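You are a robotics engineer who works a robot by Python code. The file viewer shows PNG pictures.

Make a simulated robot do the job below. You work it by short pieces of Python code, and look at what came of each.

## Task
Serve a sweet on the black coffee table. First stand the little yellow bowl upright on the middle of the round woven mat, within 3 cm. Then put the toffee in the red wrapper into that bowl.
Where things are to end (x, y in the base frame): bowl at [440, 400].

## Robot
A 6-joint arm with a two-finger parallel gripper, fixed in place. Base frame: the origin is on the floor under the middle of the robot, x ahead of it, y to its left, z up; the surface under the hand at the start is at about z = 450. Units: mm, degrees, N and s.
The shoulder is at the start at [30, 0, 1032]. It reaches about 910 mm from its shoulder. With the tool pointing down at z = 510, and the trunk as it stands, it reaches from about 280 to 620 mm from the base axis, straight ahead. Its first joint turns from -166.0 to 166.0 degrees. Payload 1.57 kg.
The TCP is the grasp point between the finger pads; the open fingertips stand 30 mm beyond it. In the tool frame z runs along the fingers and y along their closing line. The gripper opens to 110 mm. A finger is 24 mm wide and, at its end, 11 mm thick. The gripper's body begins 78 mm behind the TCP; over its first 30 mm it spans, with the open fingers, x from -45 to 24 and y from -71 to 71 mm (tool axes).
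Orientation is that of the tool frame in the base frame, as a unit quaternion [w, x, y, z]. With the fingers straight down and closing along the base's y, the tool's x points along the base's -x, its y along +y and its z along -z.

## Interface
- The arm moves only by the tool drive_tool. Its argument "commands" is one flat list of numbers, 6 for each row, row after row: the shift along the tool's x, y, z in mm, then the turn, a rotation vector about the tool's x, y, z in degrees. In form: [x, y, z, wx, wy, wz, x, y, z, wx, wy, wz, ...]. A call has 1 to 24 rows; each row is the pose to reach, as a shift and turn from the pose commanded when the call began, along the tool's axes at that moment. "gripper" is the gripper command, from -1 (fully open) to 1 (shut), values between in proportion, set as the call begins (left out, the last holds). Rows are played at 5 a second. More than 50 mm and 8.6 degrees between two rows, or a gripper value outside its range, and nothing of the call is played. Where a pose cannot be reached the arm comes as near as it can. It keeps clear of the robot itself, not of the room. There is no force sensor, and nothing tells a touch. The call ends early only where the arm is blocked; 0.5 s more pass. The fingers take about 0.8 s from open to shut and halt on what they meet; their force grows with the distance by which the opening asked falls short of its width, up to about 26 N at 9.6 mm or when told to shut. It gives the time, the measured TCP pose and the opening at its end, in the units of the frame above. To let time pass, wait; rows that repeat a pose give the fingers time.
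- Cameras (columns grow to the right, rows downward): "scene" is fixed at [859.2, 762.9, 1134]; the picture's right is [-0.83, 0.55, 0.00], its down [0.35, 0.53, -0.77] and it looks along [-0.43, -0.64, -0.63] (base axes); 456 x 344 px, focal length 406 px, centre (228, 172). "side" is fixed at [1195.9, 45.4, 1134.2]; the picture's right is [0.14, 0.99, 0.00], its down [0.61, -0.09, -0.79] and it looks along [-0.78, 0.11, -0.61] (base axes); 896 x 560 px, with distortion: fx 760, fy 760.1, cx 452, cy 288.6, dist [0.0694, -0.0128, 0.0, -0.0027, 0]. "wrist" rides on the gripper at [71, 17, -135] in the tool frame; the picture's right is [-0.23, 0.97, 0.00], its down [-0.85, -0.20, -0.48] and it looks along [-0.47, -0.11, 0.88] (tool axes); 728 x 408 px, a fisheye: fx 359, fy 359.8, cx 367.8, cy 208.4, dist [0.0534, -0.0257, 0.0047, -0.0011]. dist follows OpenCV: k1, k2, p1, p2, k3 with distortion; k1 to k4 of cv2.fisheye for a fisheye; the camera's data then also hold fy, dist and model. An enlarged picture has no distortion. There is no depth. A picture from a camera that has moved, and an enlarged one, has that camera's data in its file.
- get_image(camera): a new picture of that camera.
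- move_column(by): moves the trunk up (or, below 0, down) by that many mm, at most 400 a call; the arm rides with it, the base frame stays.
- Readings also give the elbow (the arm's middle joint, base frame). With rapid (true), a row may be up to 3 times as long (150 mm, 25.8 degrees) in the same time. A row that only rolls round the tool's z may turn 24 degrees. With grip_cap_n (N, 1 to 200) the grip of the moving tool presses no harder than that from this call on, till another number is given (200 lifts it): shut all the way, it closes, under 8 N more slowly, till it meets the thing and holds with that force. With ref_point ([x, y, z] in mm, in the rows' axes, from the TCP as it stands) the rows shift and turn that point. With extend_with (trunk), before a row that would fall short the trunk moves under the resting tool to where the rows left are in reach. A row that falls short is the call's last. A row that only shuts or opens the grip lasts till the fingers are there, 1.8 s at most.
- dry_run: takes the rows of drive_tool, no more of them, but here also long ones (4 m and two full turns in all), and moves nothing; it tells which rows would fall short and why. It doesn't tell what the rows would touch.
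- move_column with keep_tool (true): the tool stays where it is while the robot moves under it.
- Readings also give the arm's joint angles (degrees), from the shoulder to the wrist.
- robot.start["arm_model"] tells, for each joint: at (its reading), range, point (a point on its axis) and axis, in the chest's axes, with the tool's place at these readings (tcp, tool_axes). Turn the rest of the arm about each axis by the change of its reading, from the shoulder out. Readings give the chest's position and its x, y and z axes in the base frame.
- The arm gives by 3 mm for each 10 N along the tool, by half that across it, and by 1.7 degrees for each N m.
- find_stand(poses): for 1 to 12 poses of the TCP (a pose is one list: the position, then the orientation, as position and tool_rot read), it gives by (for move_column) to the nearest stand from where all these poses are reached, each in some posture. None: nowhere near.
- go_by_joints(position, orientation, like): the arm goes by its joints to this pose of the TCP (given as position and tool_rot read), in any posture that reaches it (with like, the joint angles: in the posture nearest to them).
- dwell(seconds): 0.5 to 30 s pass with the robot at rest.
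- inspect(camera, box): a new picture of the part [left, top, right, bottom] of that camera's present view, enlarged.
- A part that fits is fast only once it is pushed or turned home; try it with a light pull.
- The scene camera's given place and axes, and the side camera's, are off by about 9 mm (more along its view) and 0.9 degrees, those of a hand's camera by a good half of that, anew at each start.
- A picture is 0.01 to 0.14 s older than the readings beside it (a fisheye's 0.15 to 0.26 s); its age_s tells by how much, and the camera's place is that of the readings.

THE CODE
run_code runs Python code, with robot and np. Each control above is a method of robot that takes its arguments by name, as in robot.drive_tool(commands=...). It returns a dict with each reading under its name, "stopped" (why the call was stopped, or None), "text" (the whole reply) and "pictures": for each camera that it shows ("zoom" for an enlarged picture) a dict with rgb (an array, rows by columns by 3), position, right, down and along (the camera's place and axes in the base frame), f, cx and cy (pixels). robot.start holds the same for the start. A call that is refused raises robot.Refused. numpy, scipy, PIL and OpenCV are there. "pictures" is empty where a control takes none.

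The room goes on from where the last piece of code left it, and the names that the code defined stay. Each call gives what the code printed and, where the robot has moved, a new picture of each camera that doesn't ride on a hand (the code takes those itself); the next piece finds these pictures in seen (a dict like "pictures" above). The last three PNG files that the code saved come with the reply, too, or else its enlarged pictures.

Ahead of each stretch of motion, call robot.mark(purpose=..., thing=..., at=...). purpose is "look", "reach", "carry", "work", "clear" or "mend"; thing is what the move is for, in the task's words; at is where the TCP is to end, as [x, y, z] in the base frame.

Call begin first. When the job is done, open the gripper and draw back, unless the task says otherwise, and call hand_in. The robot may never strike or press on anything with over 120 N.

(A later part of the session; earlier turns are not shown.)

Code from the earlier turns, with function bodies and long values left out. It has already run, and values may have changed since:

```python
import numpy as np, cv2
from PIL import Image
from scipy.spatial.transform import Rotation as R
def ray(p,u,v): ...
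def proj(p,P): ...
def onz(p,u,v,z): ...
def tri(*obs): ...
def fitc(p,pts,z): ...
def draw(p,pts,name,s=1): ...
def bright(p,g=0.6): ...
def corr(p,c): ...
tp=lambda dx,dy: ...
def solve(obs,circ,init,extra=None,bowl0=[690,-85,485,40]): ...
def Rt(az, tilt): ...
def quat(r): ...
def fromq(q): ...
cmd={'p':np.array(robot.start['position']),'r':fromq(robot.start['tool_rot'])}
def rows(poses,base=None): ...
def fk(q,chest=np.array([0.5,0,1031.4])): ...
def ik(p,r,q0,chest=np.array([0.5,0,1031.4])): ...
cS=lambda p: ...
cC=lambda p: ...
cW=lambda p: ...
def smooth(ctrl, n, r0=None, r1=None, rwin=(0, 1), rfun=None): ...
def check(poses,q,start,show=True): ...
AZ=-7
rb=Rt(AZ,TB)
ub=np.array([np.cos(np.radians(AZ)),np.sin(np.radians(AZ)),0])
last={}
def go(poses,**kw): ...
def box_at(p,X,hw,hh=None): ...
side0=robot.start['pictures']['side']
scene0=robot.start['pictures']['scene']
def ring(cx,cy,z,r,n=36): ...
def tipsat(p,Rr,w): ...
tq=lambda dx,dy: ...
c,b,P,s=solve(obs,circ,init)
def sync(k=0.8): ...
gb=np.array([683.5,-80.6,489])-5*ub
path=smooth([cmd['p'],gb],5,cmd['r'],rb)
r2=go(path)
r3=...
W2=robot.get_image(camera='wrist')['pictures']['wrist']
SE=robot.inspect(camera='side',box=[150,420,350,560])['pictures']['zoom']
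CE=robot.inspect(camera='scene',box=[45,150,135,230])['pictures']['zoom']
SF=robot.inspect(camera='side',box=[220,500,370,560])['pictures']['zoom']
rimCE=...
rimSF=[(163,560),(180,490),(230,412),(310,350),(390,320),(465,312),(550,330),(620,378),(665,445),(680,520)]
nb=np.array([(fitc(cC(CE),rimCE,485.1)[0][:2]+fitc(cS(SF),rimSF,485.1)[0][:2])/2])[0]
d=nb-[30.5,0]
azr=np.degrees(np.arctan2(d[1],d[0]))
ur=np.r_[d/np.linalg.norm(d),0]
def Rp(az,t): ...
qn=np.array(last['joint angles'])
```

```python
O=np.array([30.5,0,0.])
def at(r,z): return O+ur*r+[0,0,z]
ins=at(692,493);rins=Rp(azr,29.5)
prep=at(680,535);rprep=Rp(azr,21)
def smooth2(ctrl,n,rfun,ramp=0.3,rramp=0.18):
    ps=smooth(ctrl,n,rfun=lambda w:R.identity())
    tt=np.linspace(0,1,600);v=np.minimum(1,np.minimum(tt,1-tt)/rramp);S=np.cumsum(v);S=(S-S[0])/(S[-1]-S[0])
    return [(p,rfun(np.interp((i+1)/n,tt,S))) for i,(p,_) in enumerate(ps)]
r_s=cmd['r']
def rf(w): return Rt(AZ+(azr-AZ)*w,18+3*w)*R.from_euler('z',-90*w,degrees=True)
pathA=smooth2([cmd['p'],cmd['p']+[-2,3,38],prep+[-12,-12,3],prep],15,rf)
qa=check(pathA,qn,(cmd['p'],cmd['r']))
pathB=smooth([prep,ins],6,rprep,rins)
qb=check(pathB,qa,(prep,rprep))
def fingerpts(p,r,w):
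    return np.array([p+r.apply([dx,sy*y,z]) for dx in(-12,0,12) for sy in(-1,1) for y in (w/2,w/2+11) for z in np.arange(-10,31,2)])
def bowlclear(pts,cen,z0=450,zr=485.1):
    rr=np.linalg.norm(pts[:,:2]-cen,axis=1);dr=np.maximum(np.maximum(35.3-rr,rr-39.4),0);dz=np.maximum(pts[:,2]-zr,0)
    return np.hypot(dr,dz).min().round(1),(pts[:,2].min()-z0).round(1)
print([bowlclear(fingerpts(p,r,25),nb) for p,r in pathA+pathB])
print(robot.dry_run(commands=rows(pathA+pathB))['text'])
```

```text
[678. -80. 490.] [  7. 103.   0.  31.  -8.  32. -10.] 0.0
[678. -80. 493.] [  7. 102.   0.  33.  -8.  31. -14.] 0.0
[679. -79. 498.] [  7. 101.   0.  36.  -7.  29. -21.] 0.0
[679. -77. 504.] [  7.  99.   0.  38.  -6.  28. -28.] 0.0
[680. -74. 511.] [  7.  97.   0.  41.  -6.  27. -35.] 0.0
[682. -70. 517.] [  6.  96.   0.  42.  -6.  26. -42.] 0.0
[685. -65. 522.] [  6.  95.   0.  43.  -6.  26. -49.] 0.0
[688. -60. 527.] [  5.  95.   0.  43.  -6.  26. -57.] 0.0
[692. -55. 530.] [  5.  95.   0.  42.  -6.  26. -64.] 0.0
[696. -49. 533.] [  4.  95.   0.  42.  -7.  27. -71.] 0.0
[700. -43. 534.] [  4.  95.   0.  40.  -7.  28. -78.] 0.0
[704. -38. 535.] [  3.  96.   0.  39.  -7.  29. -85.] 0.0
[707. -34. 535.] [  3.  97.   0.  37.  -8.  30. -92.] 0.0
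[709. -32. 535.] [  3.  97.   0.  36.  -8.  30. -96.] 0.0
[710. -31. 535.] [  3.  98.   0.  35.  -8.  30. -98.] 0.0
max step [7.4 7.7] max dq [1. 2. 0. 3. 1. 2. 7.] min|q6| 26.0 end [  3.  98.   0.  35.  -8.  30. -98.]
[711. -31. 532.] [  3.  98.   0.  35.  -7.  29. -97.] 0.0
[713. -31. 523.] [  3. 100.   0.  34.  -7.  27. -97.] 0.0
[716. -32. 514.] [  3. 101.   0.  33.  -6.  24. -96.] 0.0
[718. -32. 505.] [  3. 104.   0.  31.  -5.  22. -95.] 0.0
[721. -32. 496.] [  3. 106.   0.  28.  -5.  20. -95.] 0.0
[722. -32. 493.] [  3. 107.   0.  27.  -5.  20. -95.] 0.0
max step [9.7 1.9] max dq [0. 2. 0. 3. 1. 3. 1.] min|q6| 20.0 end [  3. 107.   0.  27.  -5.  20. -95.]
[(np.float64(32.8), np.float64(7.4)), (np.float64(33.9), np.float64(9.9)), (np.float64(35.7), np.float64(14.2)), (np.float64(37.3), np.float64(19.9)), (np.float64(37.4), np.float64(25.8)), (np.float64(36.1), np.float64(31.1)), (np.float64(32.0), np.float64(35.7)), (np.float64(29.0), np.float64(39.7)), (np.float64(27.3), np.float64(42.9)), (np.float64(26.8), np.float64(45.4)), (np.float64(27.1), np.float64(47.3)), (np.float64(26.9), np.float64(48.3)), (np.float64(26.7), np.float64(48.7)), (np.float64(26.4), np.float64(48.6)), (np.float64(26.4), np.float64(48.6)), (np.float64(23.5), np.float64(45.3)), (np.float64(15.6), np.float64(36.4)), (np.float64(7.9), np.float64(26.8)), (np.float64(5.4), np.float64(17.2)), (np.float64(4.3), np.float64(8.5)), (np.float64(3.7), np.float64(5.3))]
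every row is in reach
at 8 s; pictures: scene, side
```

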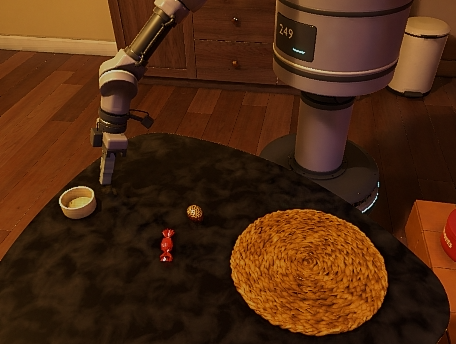

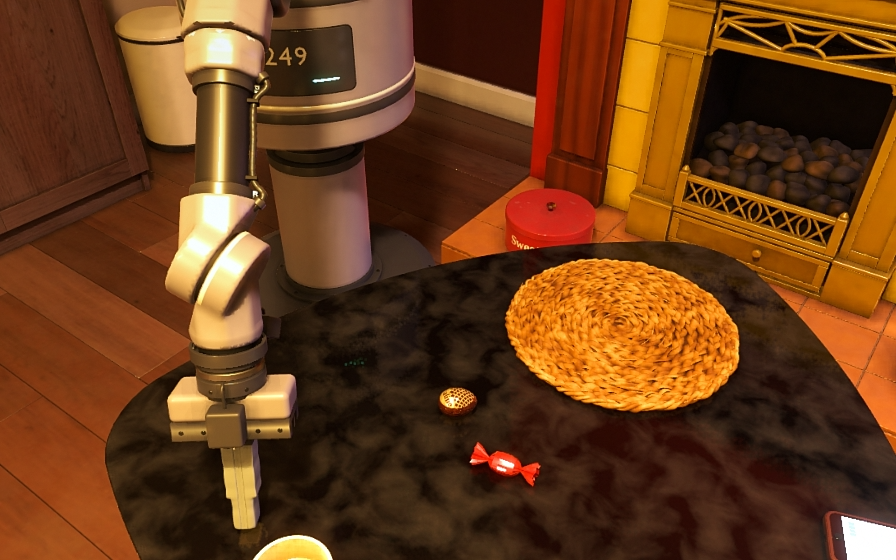

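```python
gw=lambda w:1-2*w/110.
robot.mark(purpose='mend',thing='little yellow bowl',at=[float(v) for v in ins.round()])
r4=go(pathA,gripper=gw(25))
p4=np.array(r4['position']);R4=fromq(r4['tool_rot']);w4=r4['grip_width']/2
W3=robot.get_image(camera='wrist')['pictures']['wrist']
WE=robot.inspect(camera='wrist',box=box_at(cW(W3),np.r_[nb,490]-ur*25,130,110))['pictures']['zoom']
CF=robot.inspect(camera='scene',box=[45,150,135,230])['pictures']['zoom']
pts=ring(*nb,485.1,39.3)+tipsat(p4,R4,w4)
draw(bright(cW(WE)),pts,'a.png',1.5);draw(bright(cC(CF)),pts,'c.png',3)
```

```text
time_s: 11.0
position: [710.1, -32.3, 534.3]
tool_rot: [0.13, -0.68, 0.71, -0.133]
grip_width: 25.0
joint angles: [2.8, 97.4, 0.0, 35.6, -6.8, 29.5, -98.5]
elbow: [364.9, -16.5, 950.8]
joints allow a turn about the tool's z of: [270.0, -70.0]
trunk travel left (down, up): [-25.0, 565.0]
chest position: [0.6, 0.0, 1031.4]
chest axes: [[1.0, 0.0, -0.0001], [0.0, 1.0, 0.0], [0.0001, 0.0, 1.0]]
err [ 0.3 -1.  -0.7] [ 0.19 -0.43  0.21] stopped None
at 11 s; pictures: scene, side, a.png, c.png
```

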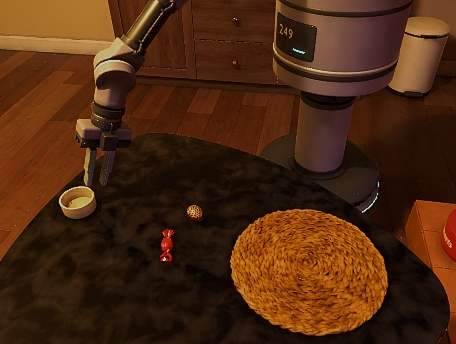

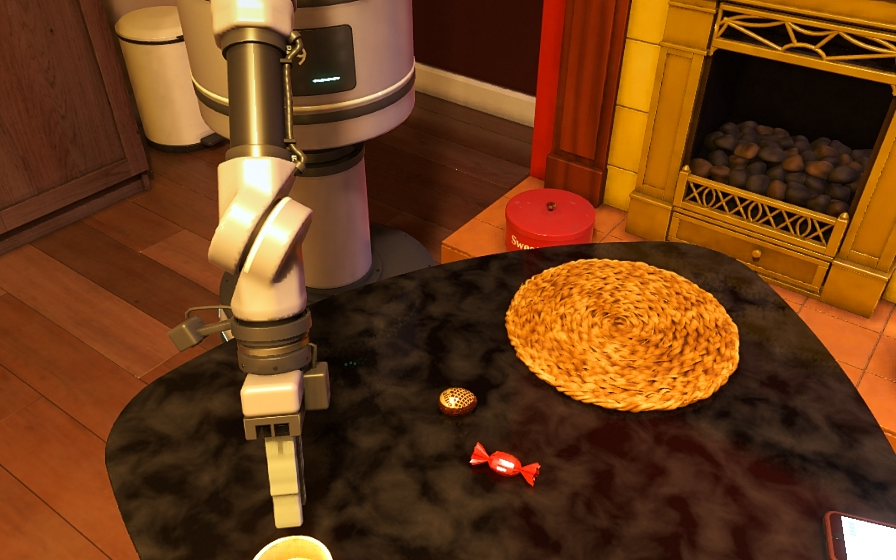

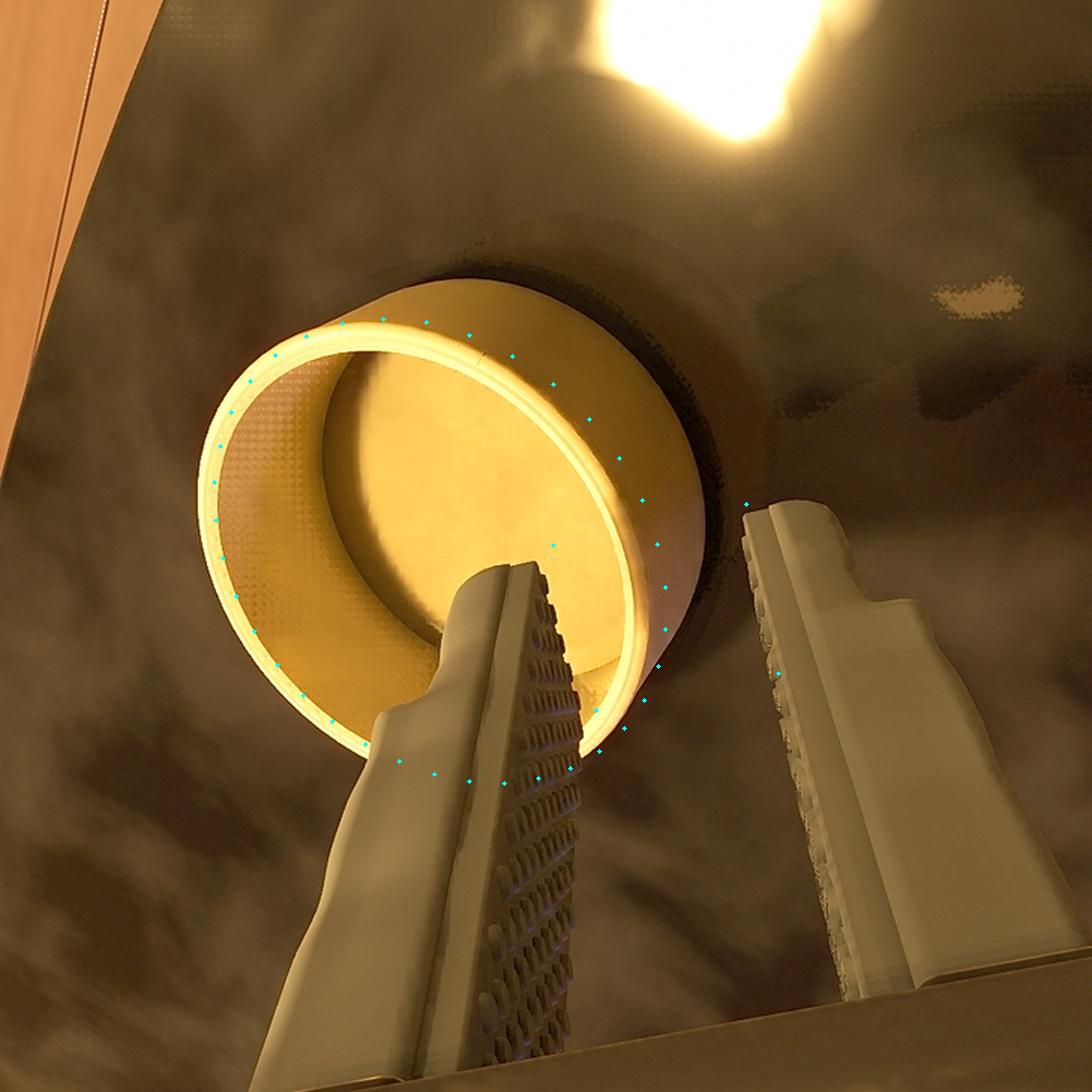

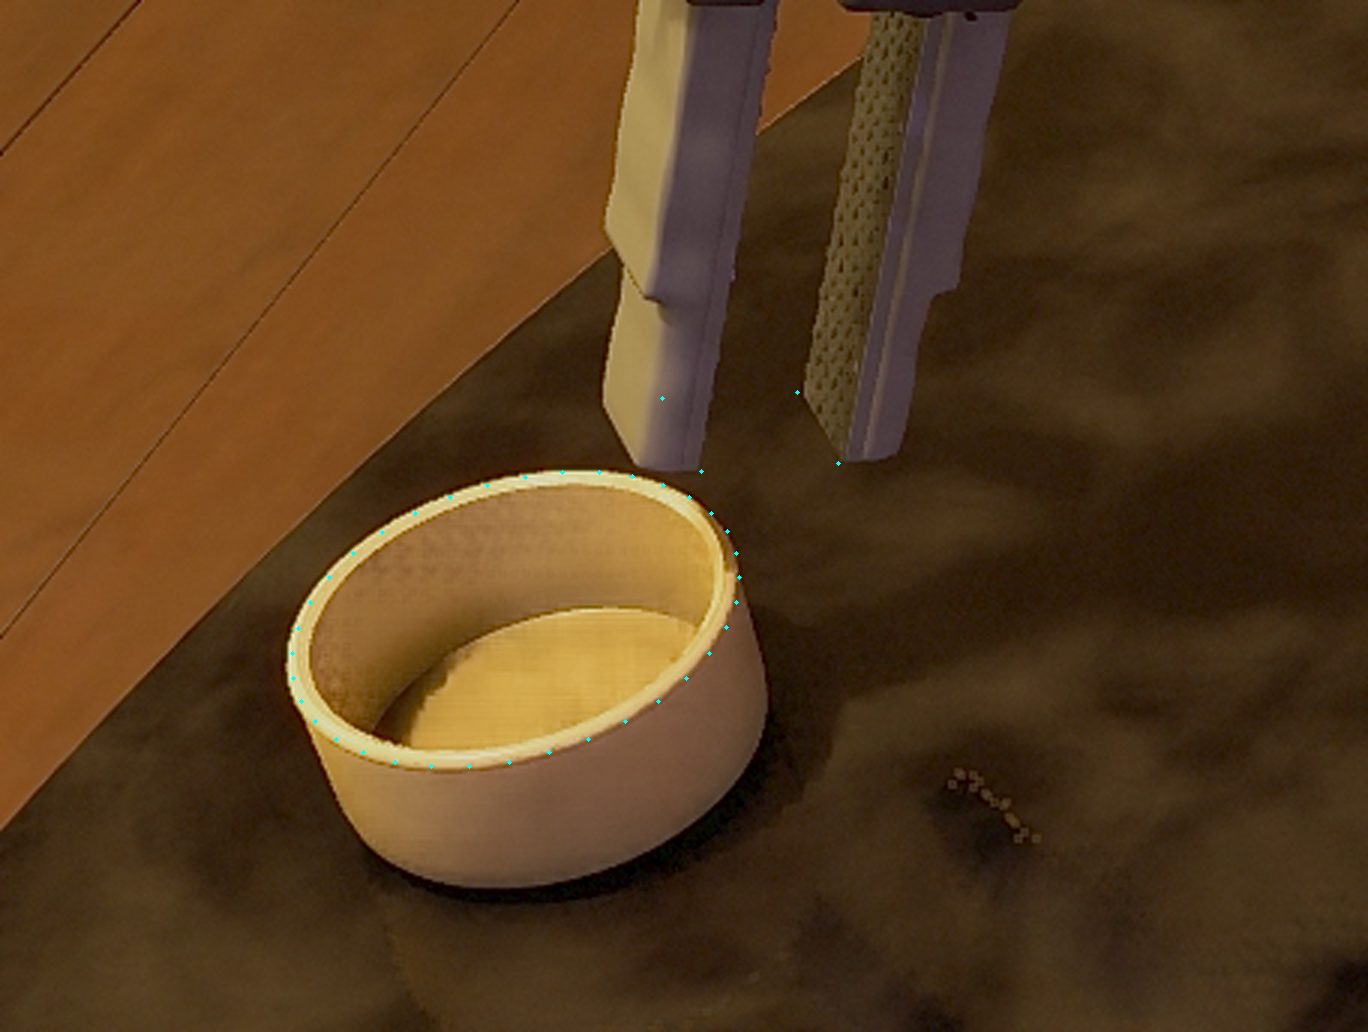

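```python
sync(0.5)
ins=at(693.5,493);rins=Rp(azr,30)
pathB=smooth([cmd['p'],ins],6,cmd['r'],rins)
r5=go(pathB)
p5=np.array(r5['position']);R5=fromq(r5['tool_rot'])
W4=robot.get_image(camera='wrist')['pictures']['wrist']
WF=robot.inspect(camera='wrist',box=box_at(cW(W4),np.r_[nb,475]-ur*25,130,110))['pictures']['zoom']
CG=robot.inspect(camera='scene',box=[45,150,135,230])['pictures']['zoom']
pts=ring(*nb,485.1,39.3)+tipsat(p5,R5,w4)
draw(bright(cW(WF)),pts,'a.png',1.5);draw(bright(cC(CG)),pts,'c.png',3)
```

```text
time_s: 12.6
position: [722.2, -31.2, 495.5]
tool_rot: [0.18, -0.666, 0.7, -0.185]
grip_width: 25.0
joint angles: [2.8, 106.9, 0.0, 26.7, -4.1, 19.0, -95.3]
elbow: [346.1, -14.6, 897.0]
joints allow a turn about the tool's z of: [270.0, -80.0]
trunk travel left (down, up): [-25.0, 565.0]
chest position: [0.5, -0.1, 1031.4]
chest axes: [[1.0, 0.0, 0.0], [0.0, 1.0, 0.0001], [0.0, -0.0001, 1.0]]
err [-1.1  0.7  2.5] [ 0.32  0.07 -0.13] stopped None
at 13 s; pictures: scene, side, a.png, c.png
```

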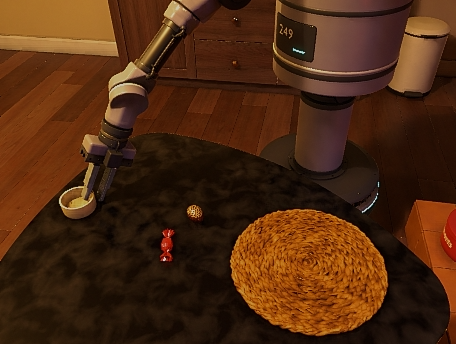

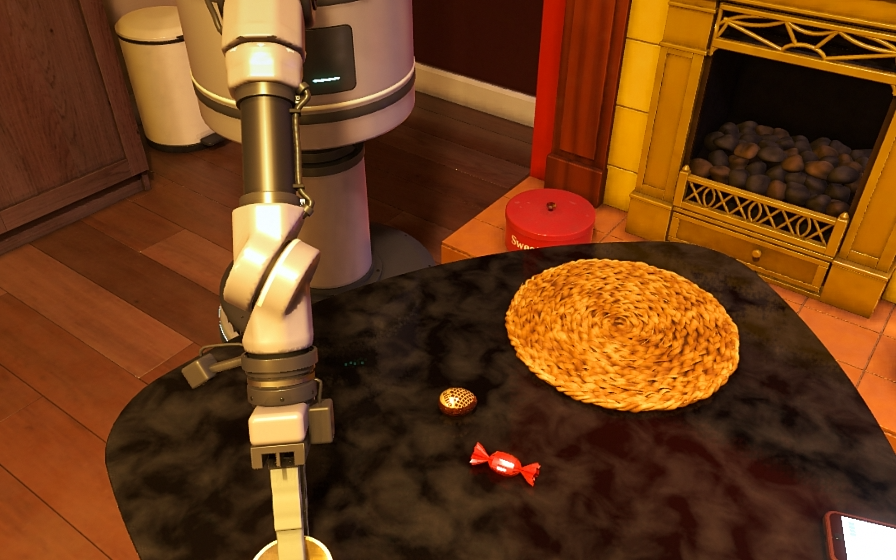

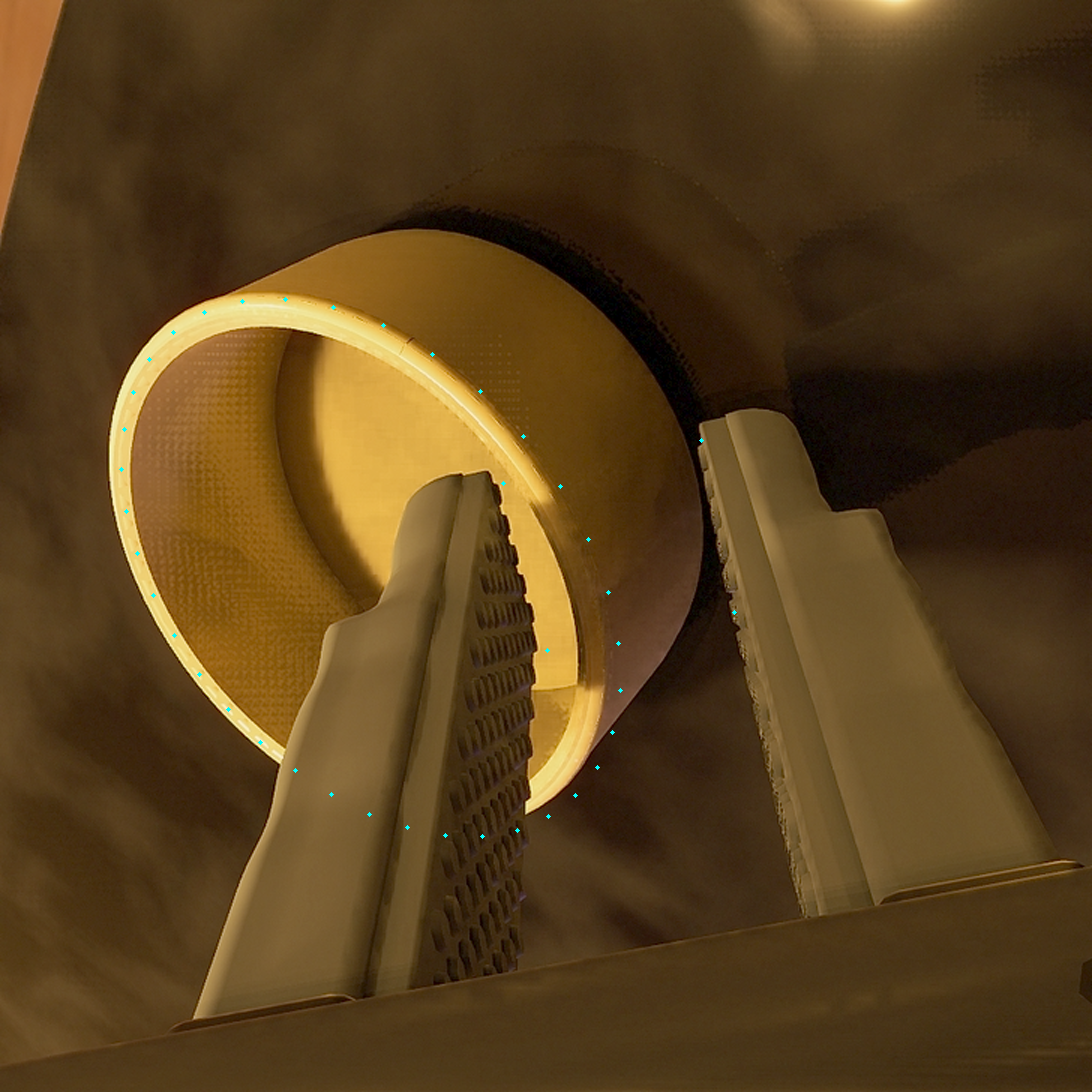

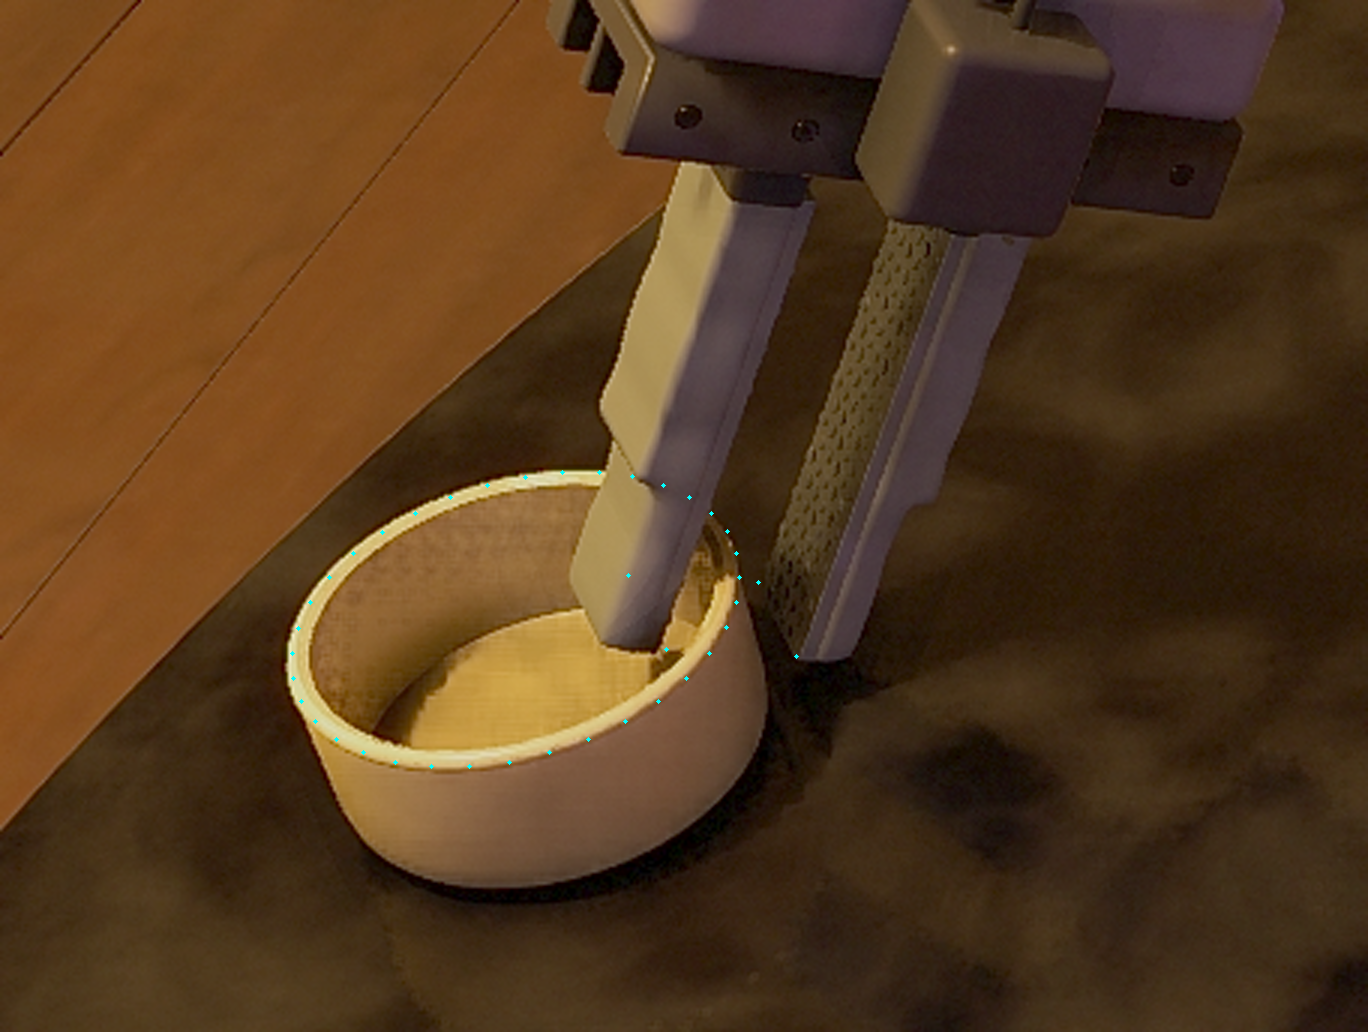

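```python
sync(0.3)
pin=at(577,493);rpin=Rp(azr,2)
pathC=smooth([cmd['p'],pin],12,cmd['r'],rpin)
check(pathC,np.array(last['joint angles']),(cmd['p'],cmd['r']),False)
dr=robot.dry_run(commands=rows(pathC))['text'];print(dr)
if 'every row' in dr:
    robot.mark(purpose='mend',thing='little yellow bowl',at=[float(v) for v in pin.round()])
    r6=go(pathC)
    p6=np.array(r6['position']);R6=fromq(r6['tool_rot'])
    nb2=(p6+ur*(12.5+33.4))[:2]
    W5=robot.get_image(camera='wrist')['pictures']['wrist']
    WG=robot.inspect(camera='wrist',box=box_at(cW(W5),np.r_[nb2,475]-ur*15,140,120))['pictures']['zoom']
    CH=robot.inspect(camera='scene',box=box_at(cC(scene0),np.r_[nb2,485]-ur*15,45,35))['pictures']['zoom']
    SG=robot.inspect(camera='side',box=box_at(cS(side0),np.r_[nb2,485]-ur*15,90,70))['pictures']['zoom']
    pts=ring(*nb2,485.1,39.3)+tipsat(p6,R6,w4)
    draw(bright(cW(WG)),pts,'a.png',1.5);draw(bright(cS(SG)),pts,'b.png',1);draw(bright(cC(CH)),pts,'c.png',3)
```

```text
max step [12.9  3.1] max dq [0. 2. 0. 3. 1. 3. 1.] min|q6| 19.0 end [   3.   97.    0.   43.  -12.   44. -102.]
every row is in reach
time_s: 15.2
position: [606.6, -27.4, 494.5]
tool_rot: [0.013, -0.691, 0.723, -0.014]
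grip_width: 25.2
joint angles: [2.7, 96.7, 0.0, 43.1, -11.4, 44.3, -101.6]
elbow: [365.2, -14.4, 953.5]
joints allow a turn about the tool's z of: [270.0, -70.0]
trunk travel left (down, up): [-25.0, 565.0]
chest position: [0.5, 0.0, 1031.4]
chest axes: [[1.0, 0.0, 0.0], [0.0, 1.0, 0.0], [0.0, 0.0, 1.0]]
err [-0.3 -0.8  1.5] [-0.04 -0.19  0.05] stopped None
at 15 s; pictures: scene, side, a.png, b.png, c.png
```

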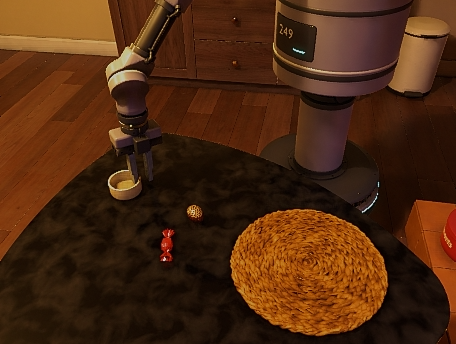

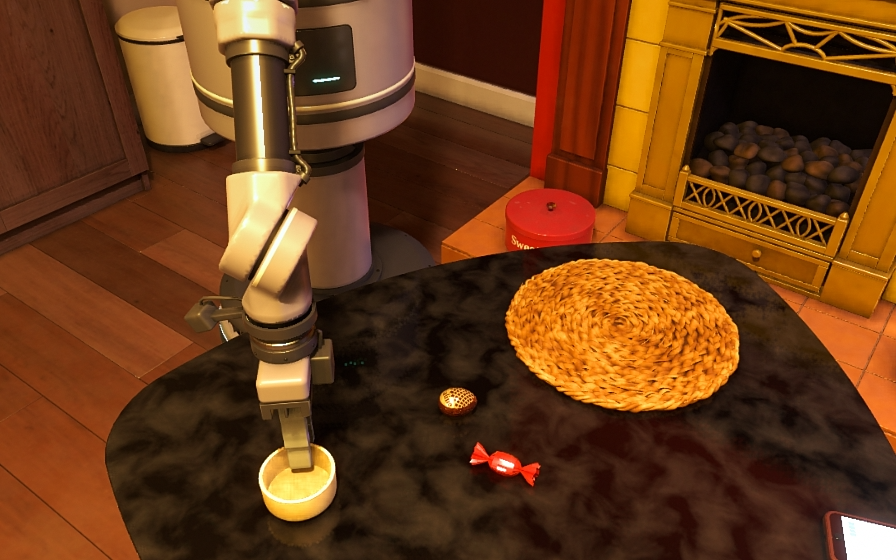

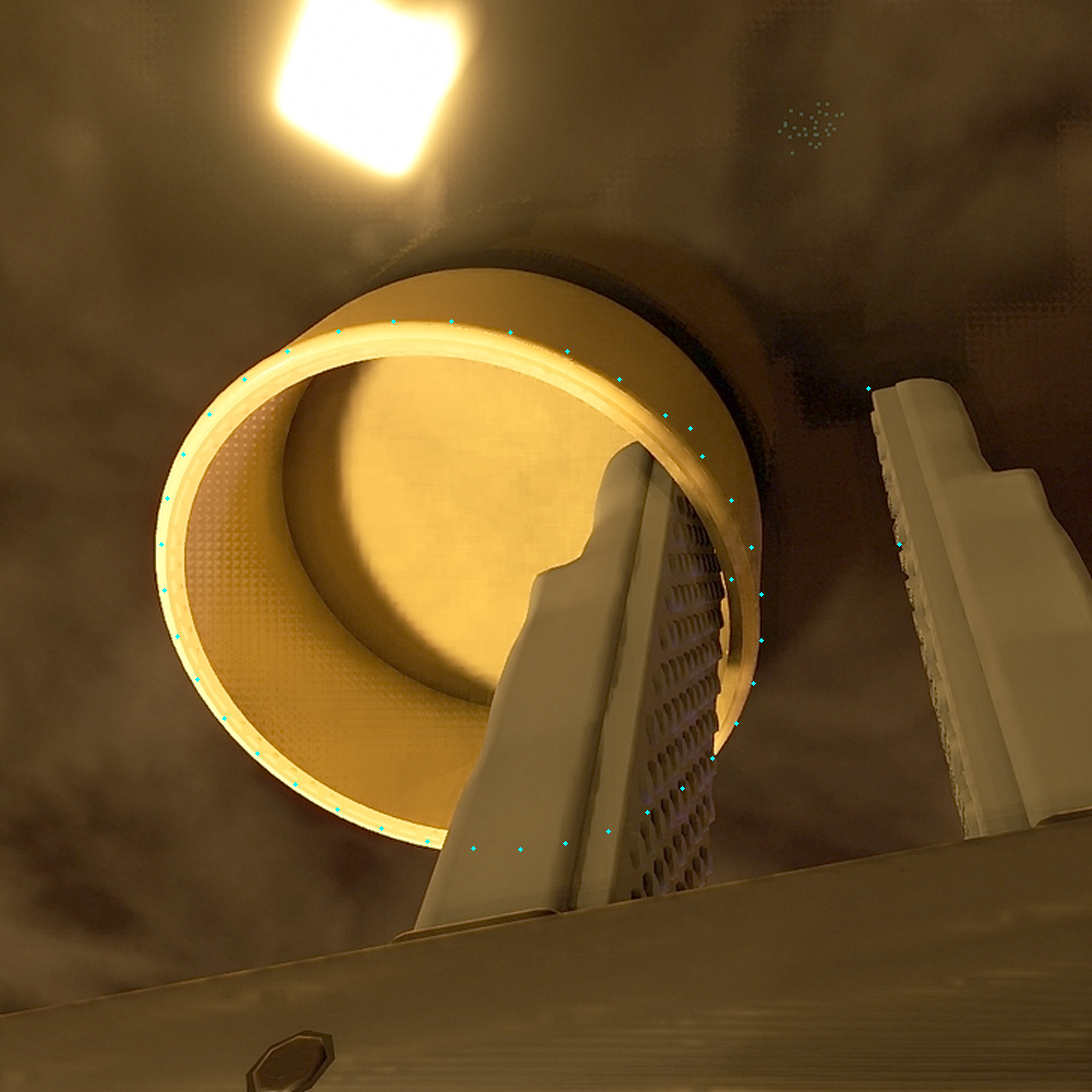

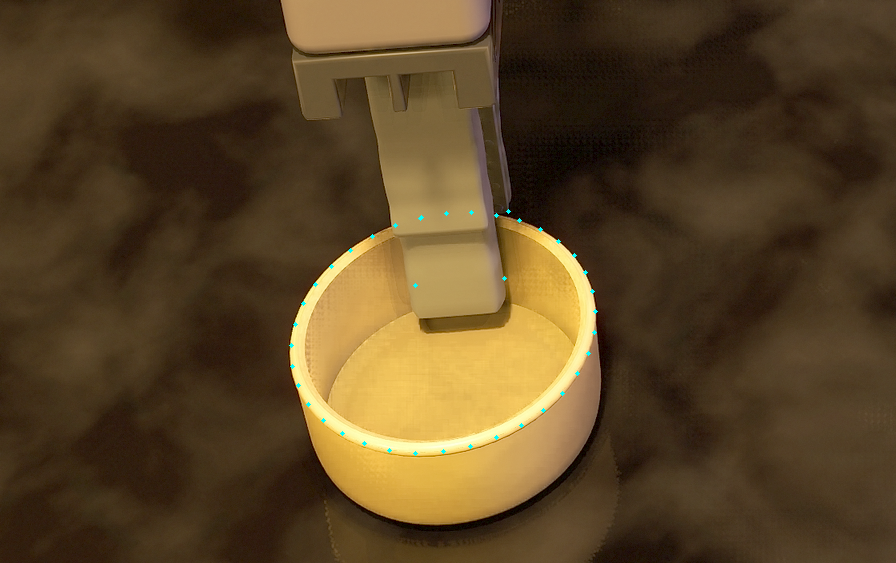

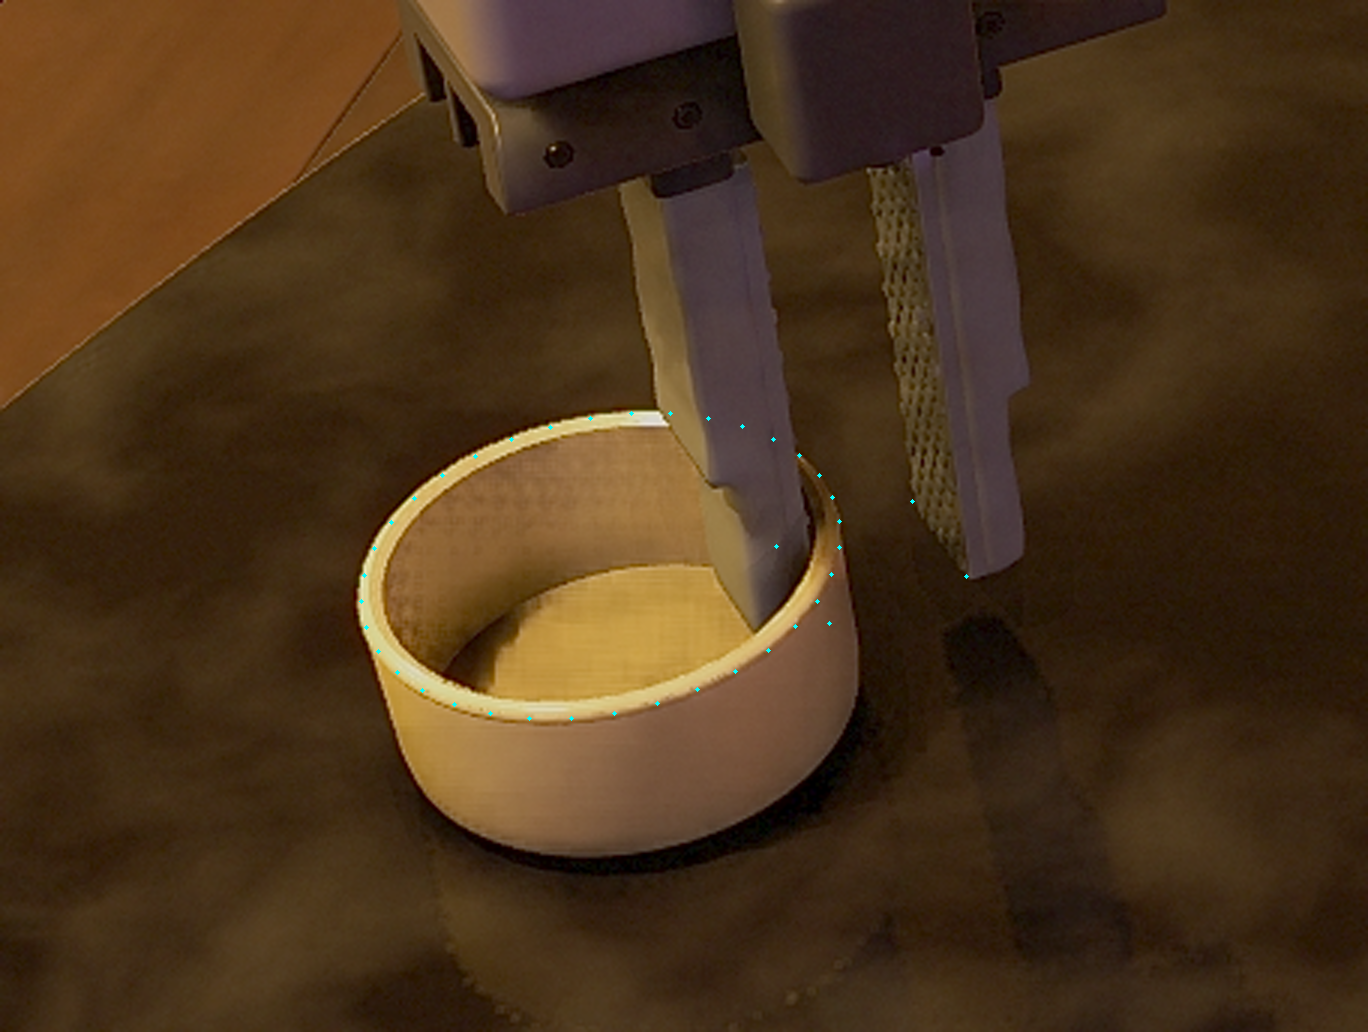

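```python
r7=go([(cmd['p'],cmd['r'])],gripper=1,grip_cap_n=15)
p7=np.array(r7['position']);R7=fromq(r7['tool_rot'])
nb3=(p7+ur*(2.5+33.6))[:2]
W6=robot.get_image(camera='wrist')['pictures']['wrist']
wbox=box_at(cW(W6),np.r_[nb3,475]-ur*15,140,120)
WH=robot.inspect(camera='wrist',box=wbox)['pictures']['zoom']
CJ=robot.inspect(camera='scene',box=box_at(cC(scene0),np.r_[nb3,485]-ur*15,45,35))['pictures']['zoom']
SH=robot.inspect(camera='side',box=box_at(cS(side0),np.r_[nb3,485]-ur*15,90,70))['pictures']['zoom']
pts=ring(*nb3,485.1,39.3)
draw(bright(cW(WH)),pts,'a.png',1.5);draw(bright(cS(SH)),pts,'b.png',1);draw(bright(cC(CJ)),pts,'c.png',3)
```

```text
time_s: 16.6
position: [606.5, -27.4, 494.6]
tool_rot: [0.013, -0.691, 0.723, -0.014]
grip_width: 5.5
joint angles: [2.7, 96.7, 0.0, 43.2, -11.4, 44.2, -101.6]
elbow: [365.2, -14.4, 953.5]
joints allow a turn about the tool's z of: [270.0, -70.0]
trunk travel left (down, up): [-25.0, 565.0]
chest position: [0.4, 0.0, 1031.4]
chest axes: [[1.0, 0.0, 0.0001], [0.0, 1.0, 0.0], [-0.0001, 0.0, 1.0]]
err [-0.4 -0.8  1.6] [-0.04 -0.19  0.05] stopped None
at 17 s; pictures: scene, side, a.png, b.png, c.png
```

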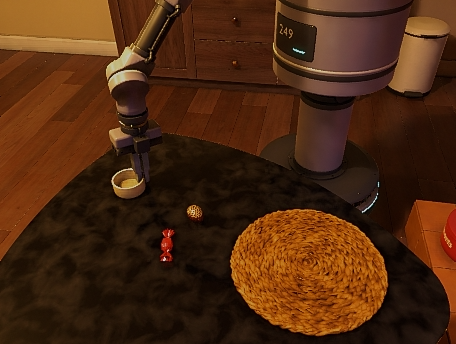

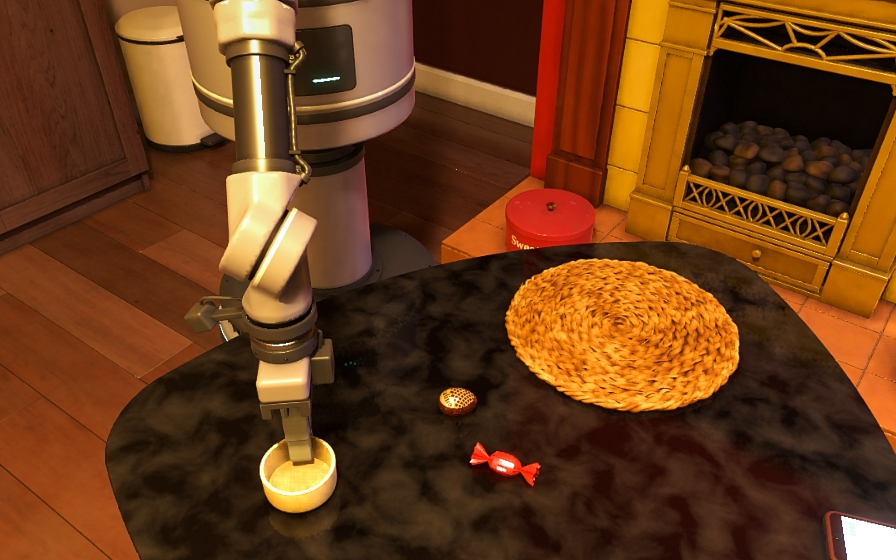

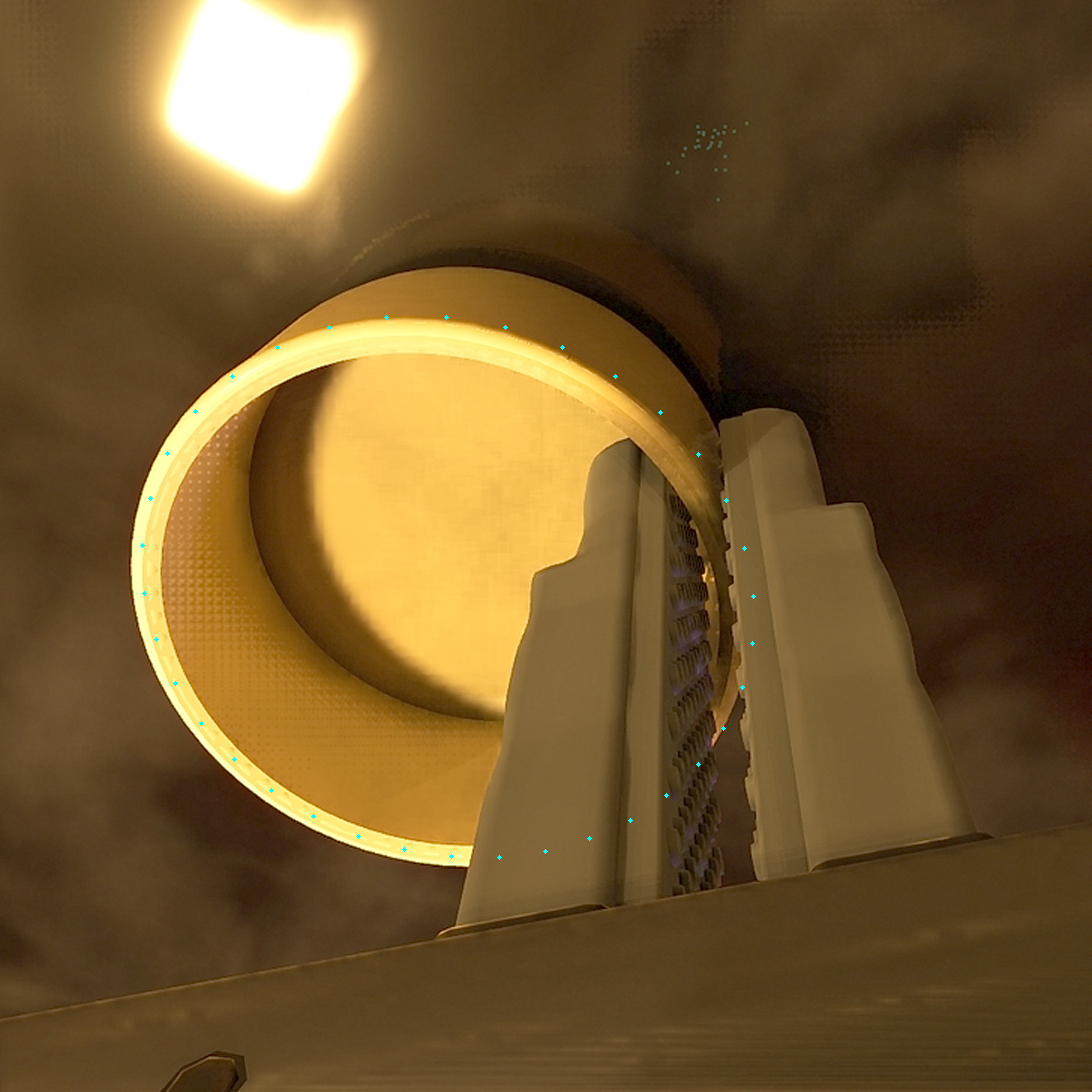

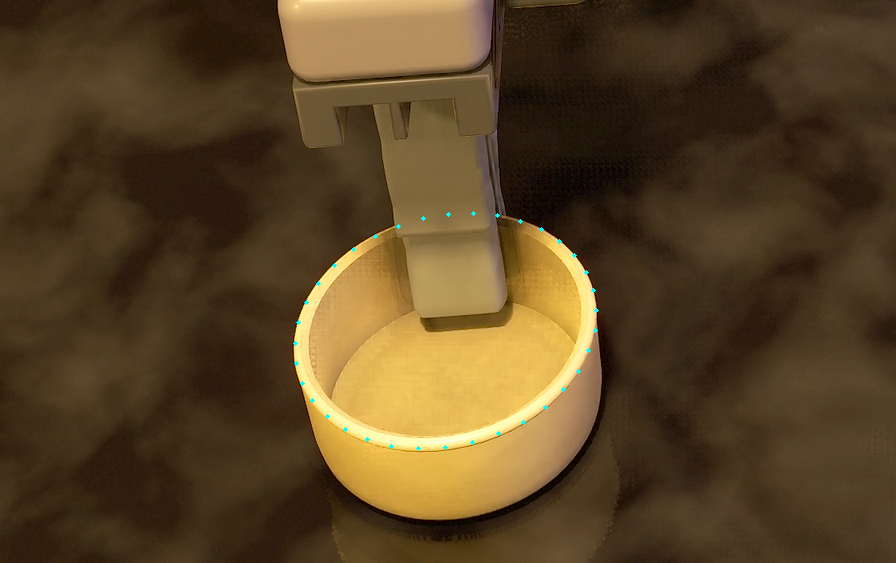

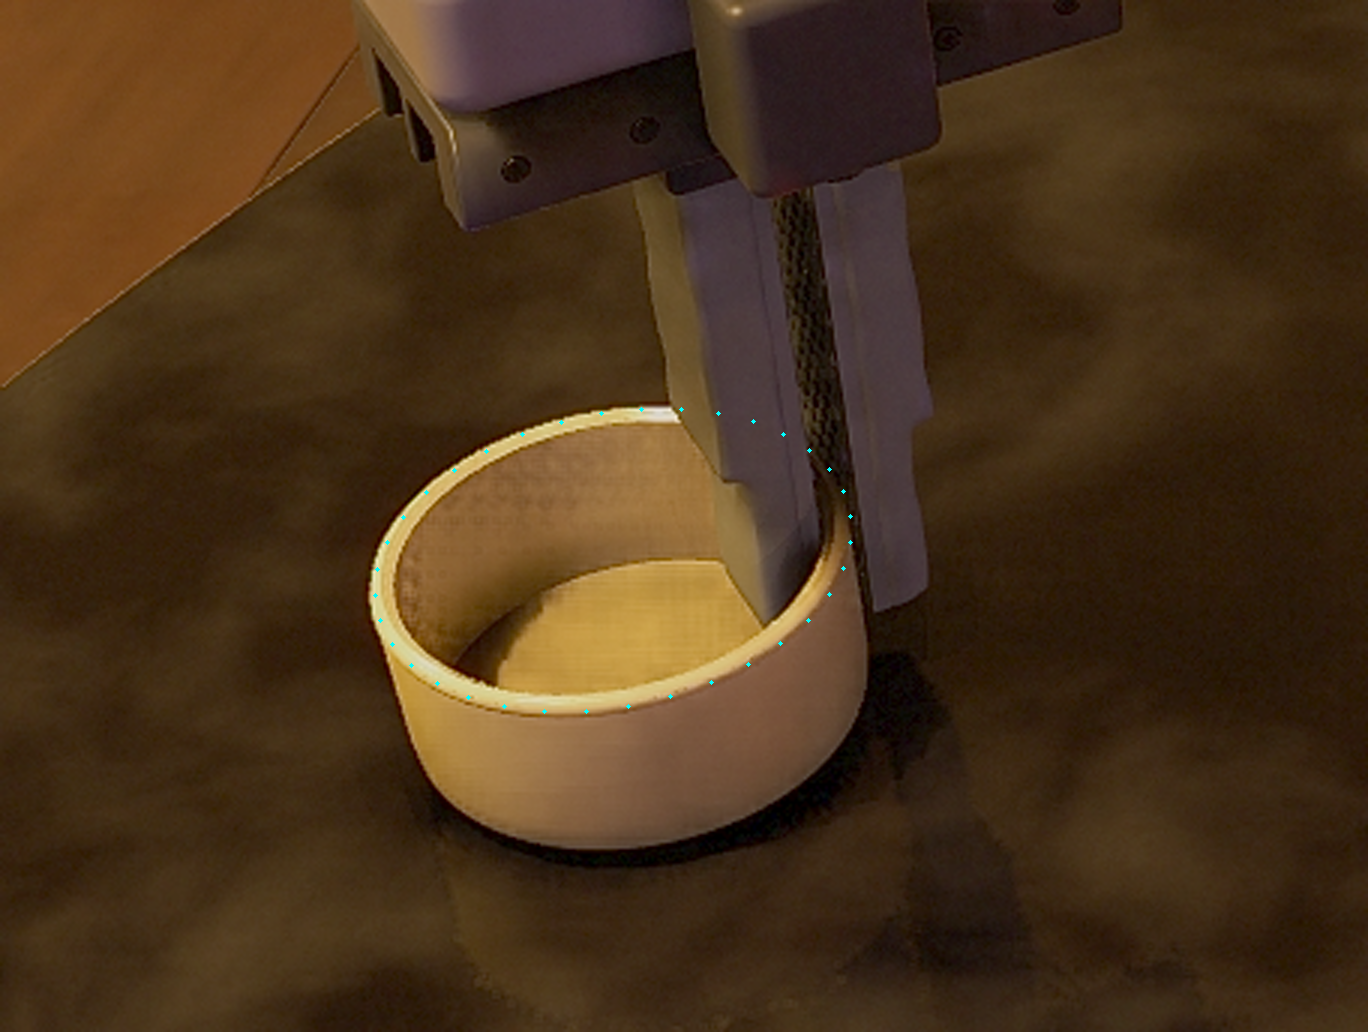

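```python
sync(0.7)
rcar=cmd['r']
offb=np.r_[nb3,485.1]-p7+ur*0.4   # rim centre from TCP
matc=np.array([439.5,399.5])
place=np.r_[matc-offb[:2],494.6+8.5]
robot.mark(purpose='carry',thing='little yellow bowl',at=[float(v) for v in place.round()])
lift=cmd['p']+[-10,20,50]
r8=go(smooth([cmd['p'],cmd['p']+[0,0,30],lift],5,rcar,rcar))
p8=np.array(r8['position'])
WI=robot.inspect(camera='wrist',box=wbox)['pictures']['zoom']
draw(bright(cW(WI)),ring(*(p8+offb),39.3),'a.png',1.5)
```

```text
time_s: 17.9
position: [597.8, -7.6, 542.8]
tool_rot: [0.013, -0.691, 0.723, -0.014]
grip_width: 5.5
joint angles: [0.7, 85.4, 0.0, 59.2, -10.1, 38.8, -98.0]
elbow: [375.9, -1.3, 1023.4]
joints allow a turn about the tool's z of: [270.0, -70.0]
trunk travel left (down, up): [-25.0, 565.0]
chest position: [0.5, 0.1, 1031.4]
chest axes: [[1.0, 0.0, 0.0], [0.0, 1.0, -0.0001], [0.0, 0.0001, 1.0]]
err [ 1.2 -0.5 -1.3] [-0.01 -0.06  0.01] stopped None
at 18 s; pictures: scene, side, a.png
```

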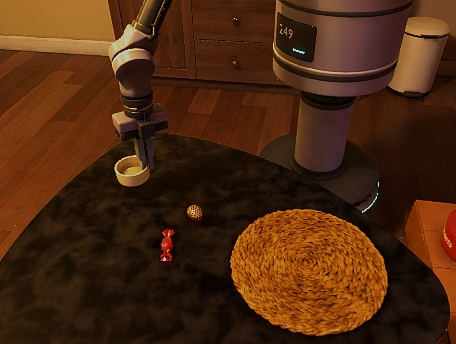

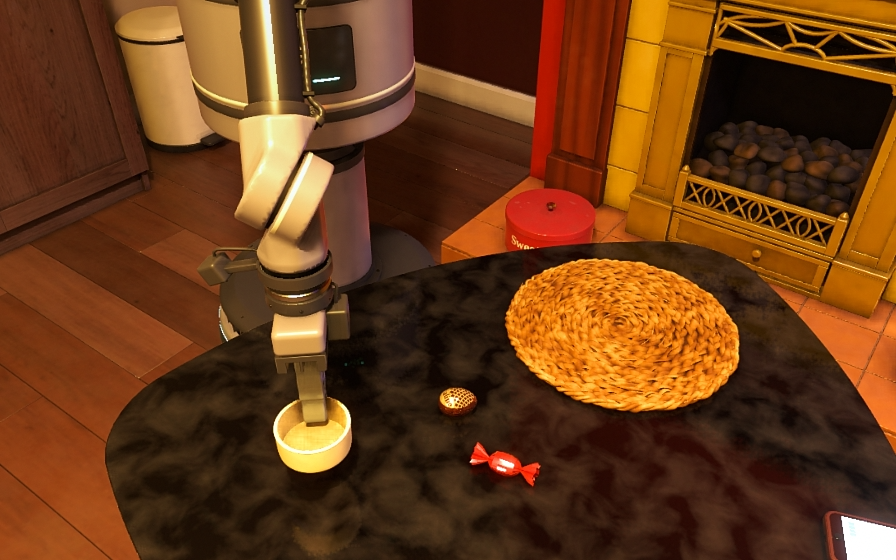

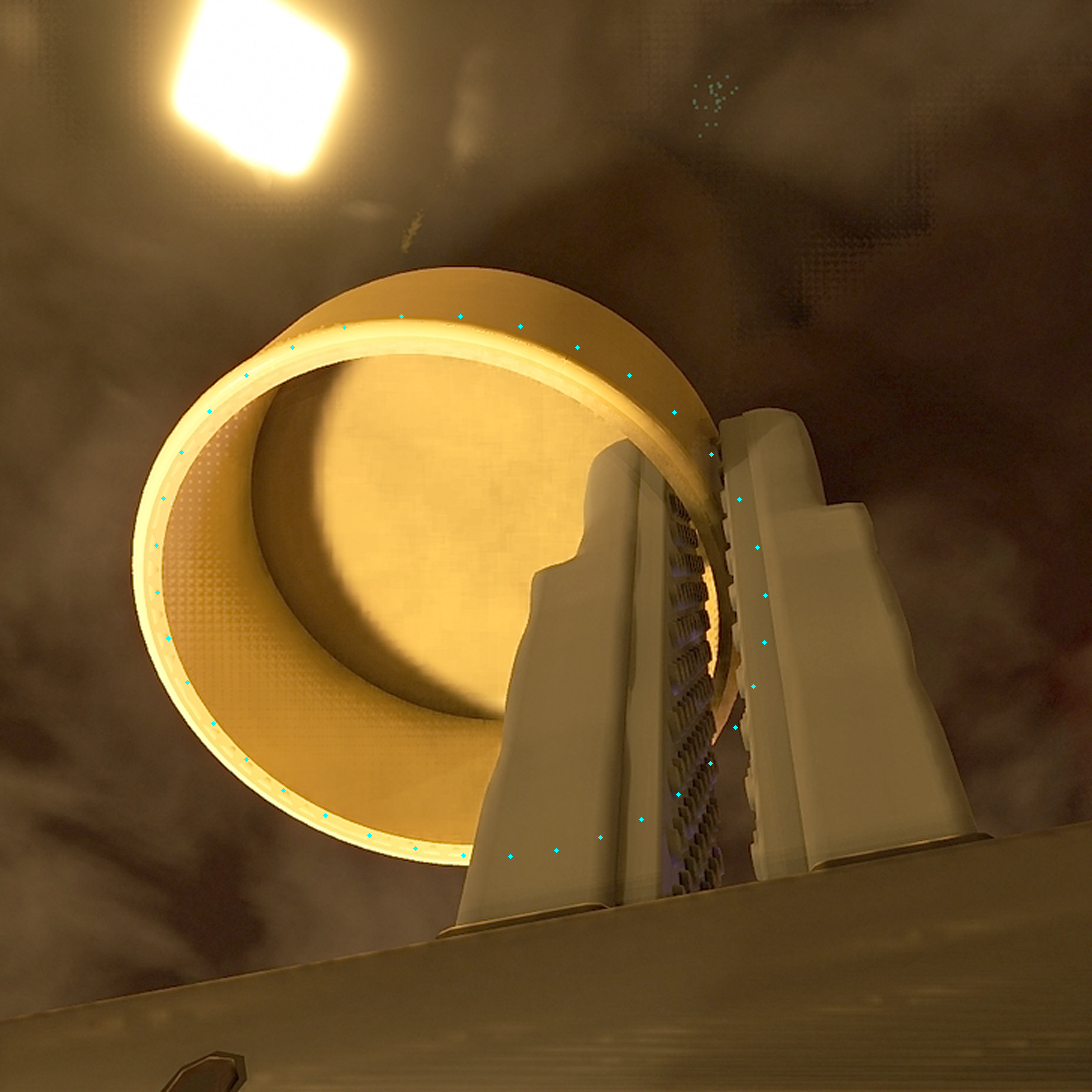

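```python
sync(0.3)
above=place+[0,0,22]
pathD=smooth([cmd['p'],cmd['p']+[-35,80,20],place+[30,-60,65],above+[0,0,25],above],17,rcar,rcar)
check(pathD,np.array(last['joint angles']),(cmd['p'],cmd['r']),False)
dr=robot.dry_run(commands=rows(pathD+[(place,rcar)]))['text'];print(dr)
if 'every row' in dr:
    r9=go(pathD)
    p9=np.array(r9['position']);R9=fromq(r9['tool_rot'])
    W7=robot.get_image(camera='wrist')['pictures']['wrist']
    Image.fromarray(cv2.resize(W7['rgb'],None,fx=2,fy=2,interpolation=cv2.INTER_CUBIC)).save('a.png')
    SI=robot.inspect(camera='side',box=[490,240,760,430])['pictures']['zoom']
    CK=robot.inspect(camera='scene',box=[220,200,400,344])['pictures']['zoom']
    pts=ring(*(p9+offb),39.3)+ring(*matc,458,142,72)
    draw(cS(SI),pts,'b.png',1.5);draw(bright(cC(CK)),pts,'c.png',3)
```

```text
max step [36.7  0. ] max dq [4. 3. 0. 4. 1. 3. 5.] min|q6| 25.0 end [-48.  86.   0.  62. -12.  35. -46.]
every row is in reach
time_s: 21.7
position: [403.4, 400.1, 526.4]
tool_rot: [0.012, -0.69, 0.724, -0.013]
grip_width: 5.5
joint angles: [-47.7, 86.1, 0.0, 62.2, -12.0, 35.2, -46.1]
elbow: [265.4, 255.9, 1019.4]
joints allow a turn about the tool's z of: [220.0, -120.0]
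trunk travel left (down, up): [-25.0, 565.0]
chest position: [0.5, 0.1, 1031.4]
chest axes: [[1.0, 0.0, 0.0], [0.0, 1.0, -0.0001], [0.0, 0.0001, 1.0]]
err [ 0.4 -1.1  1.3] [-0.01  0.11 -0.15] stopped None
at 22 s; pictures: scene, side, a.png, b.png, c.png
```

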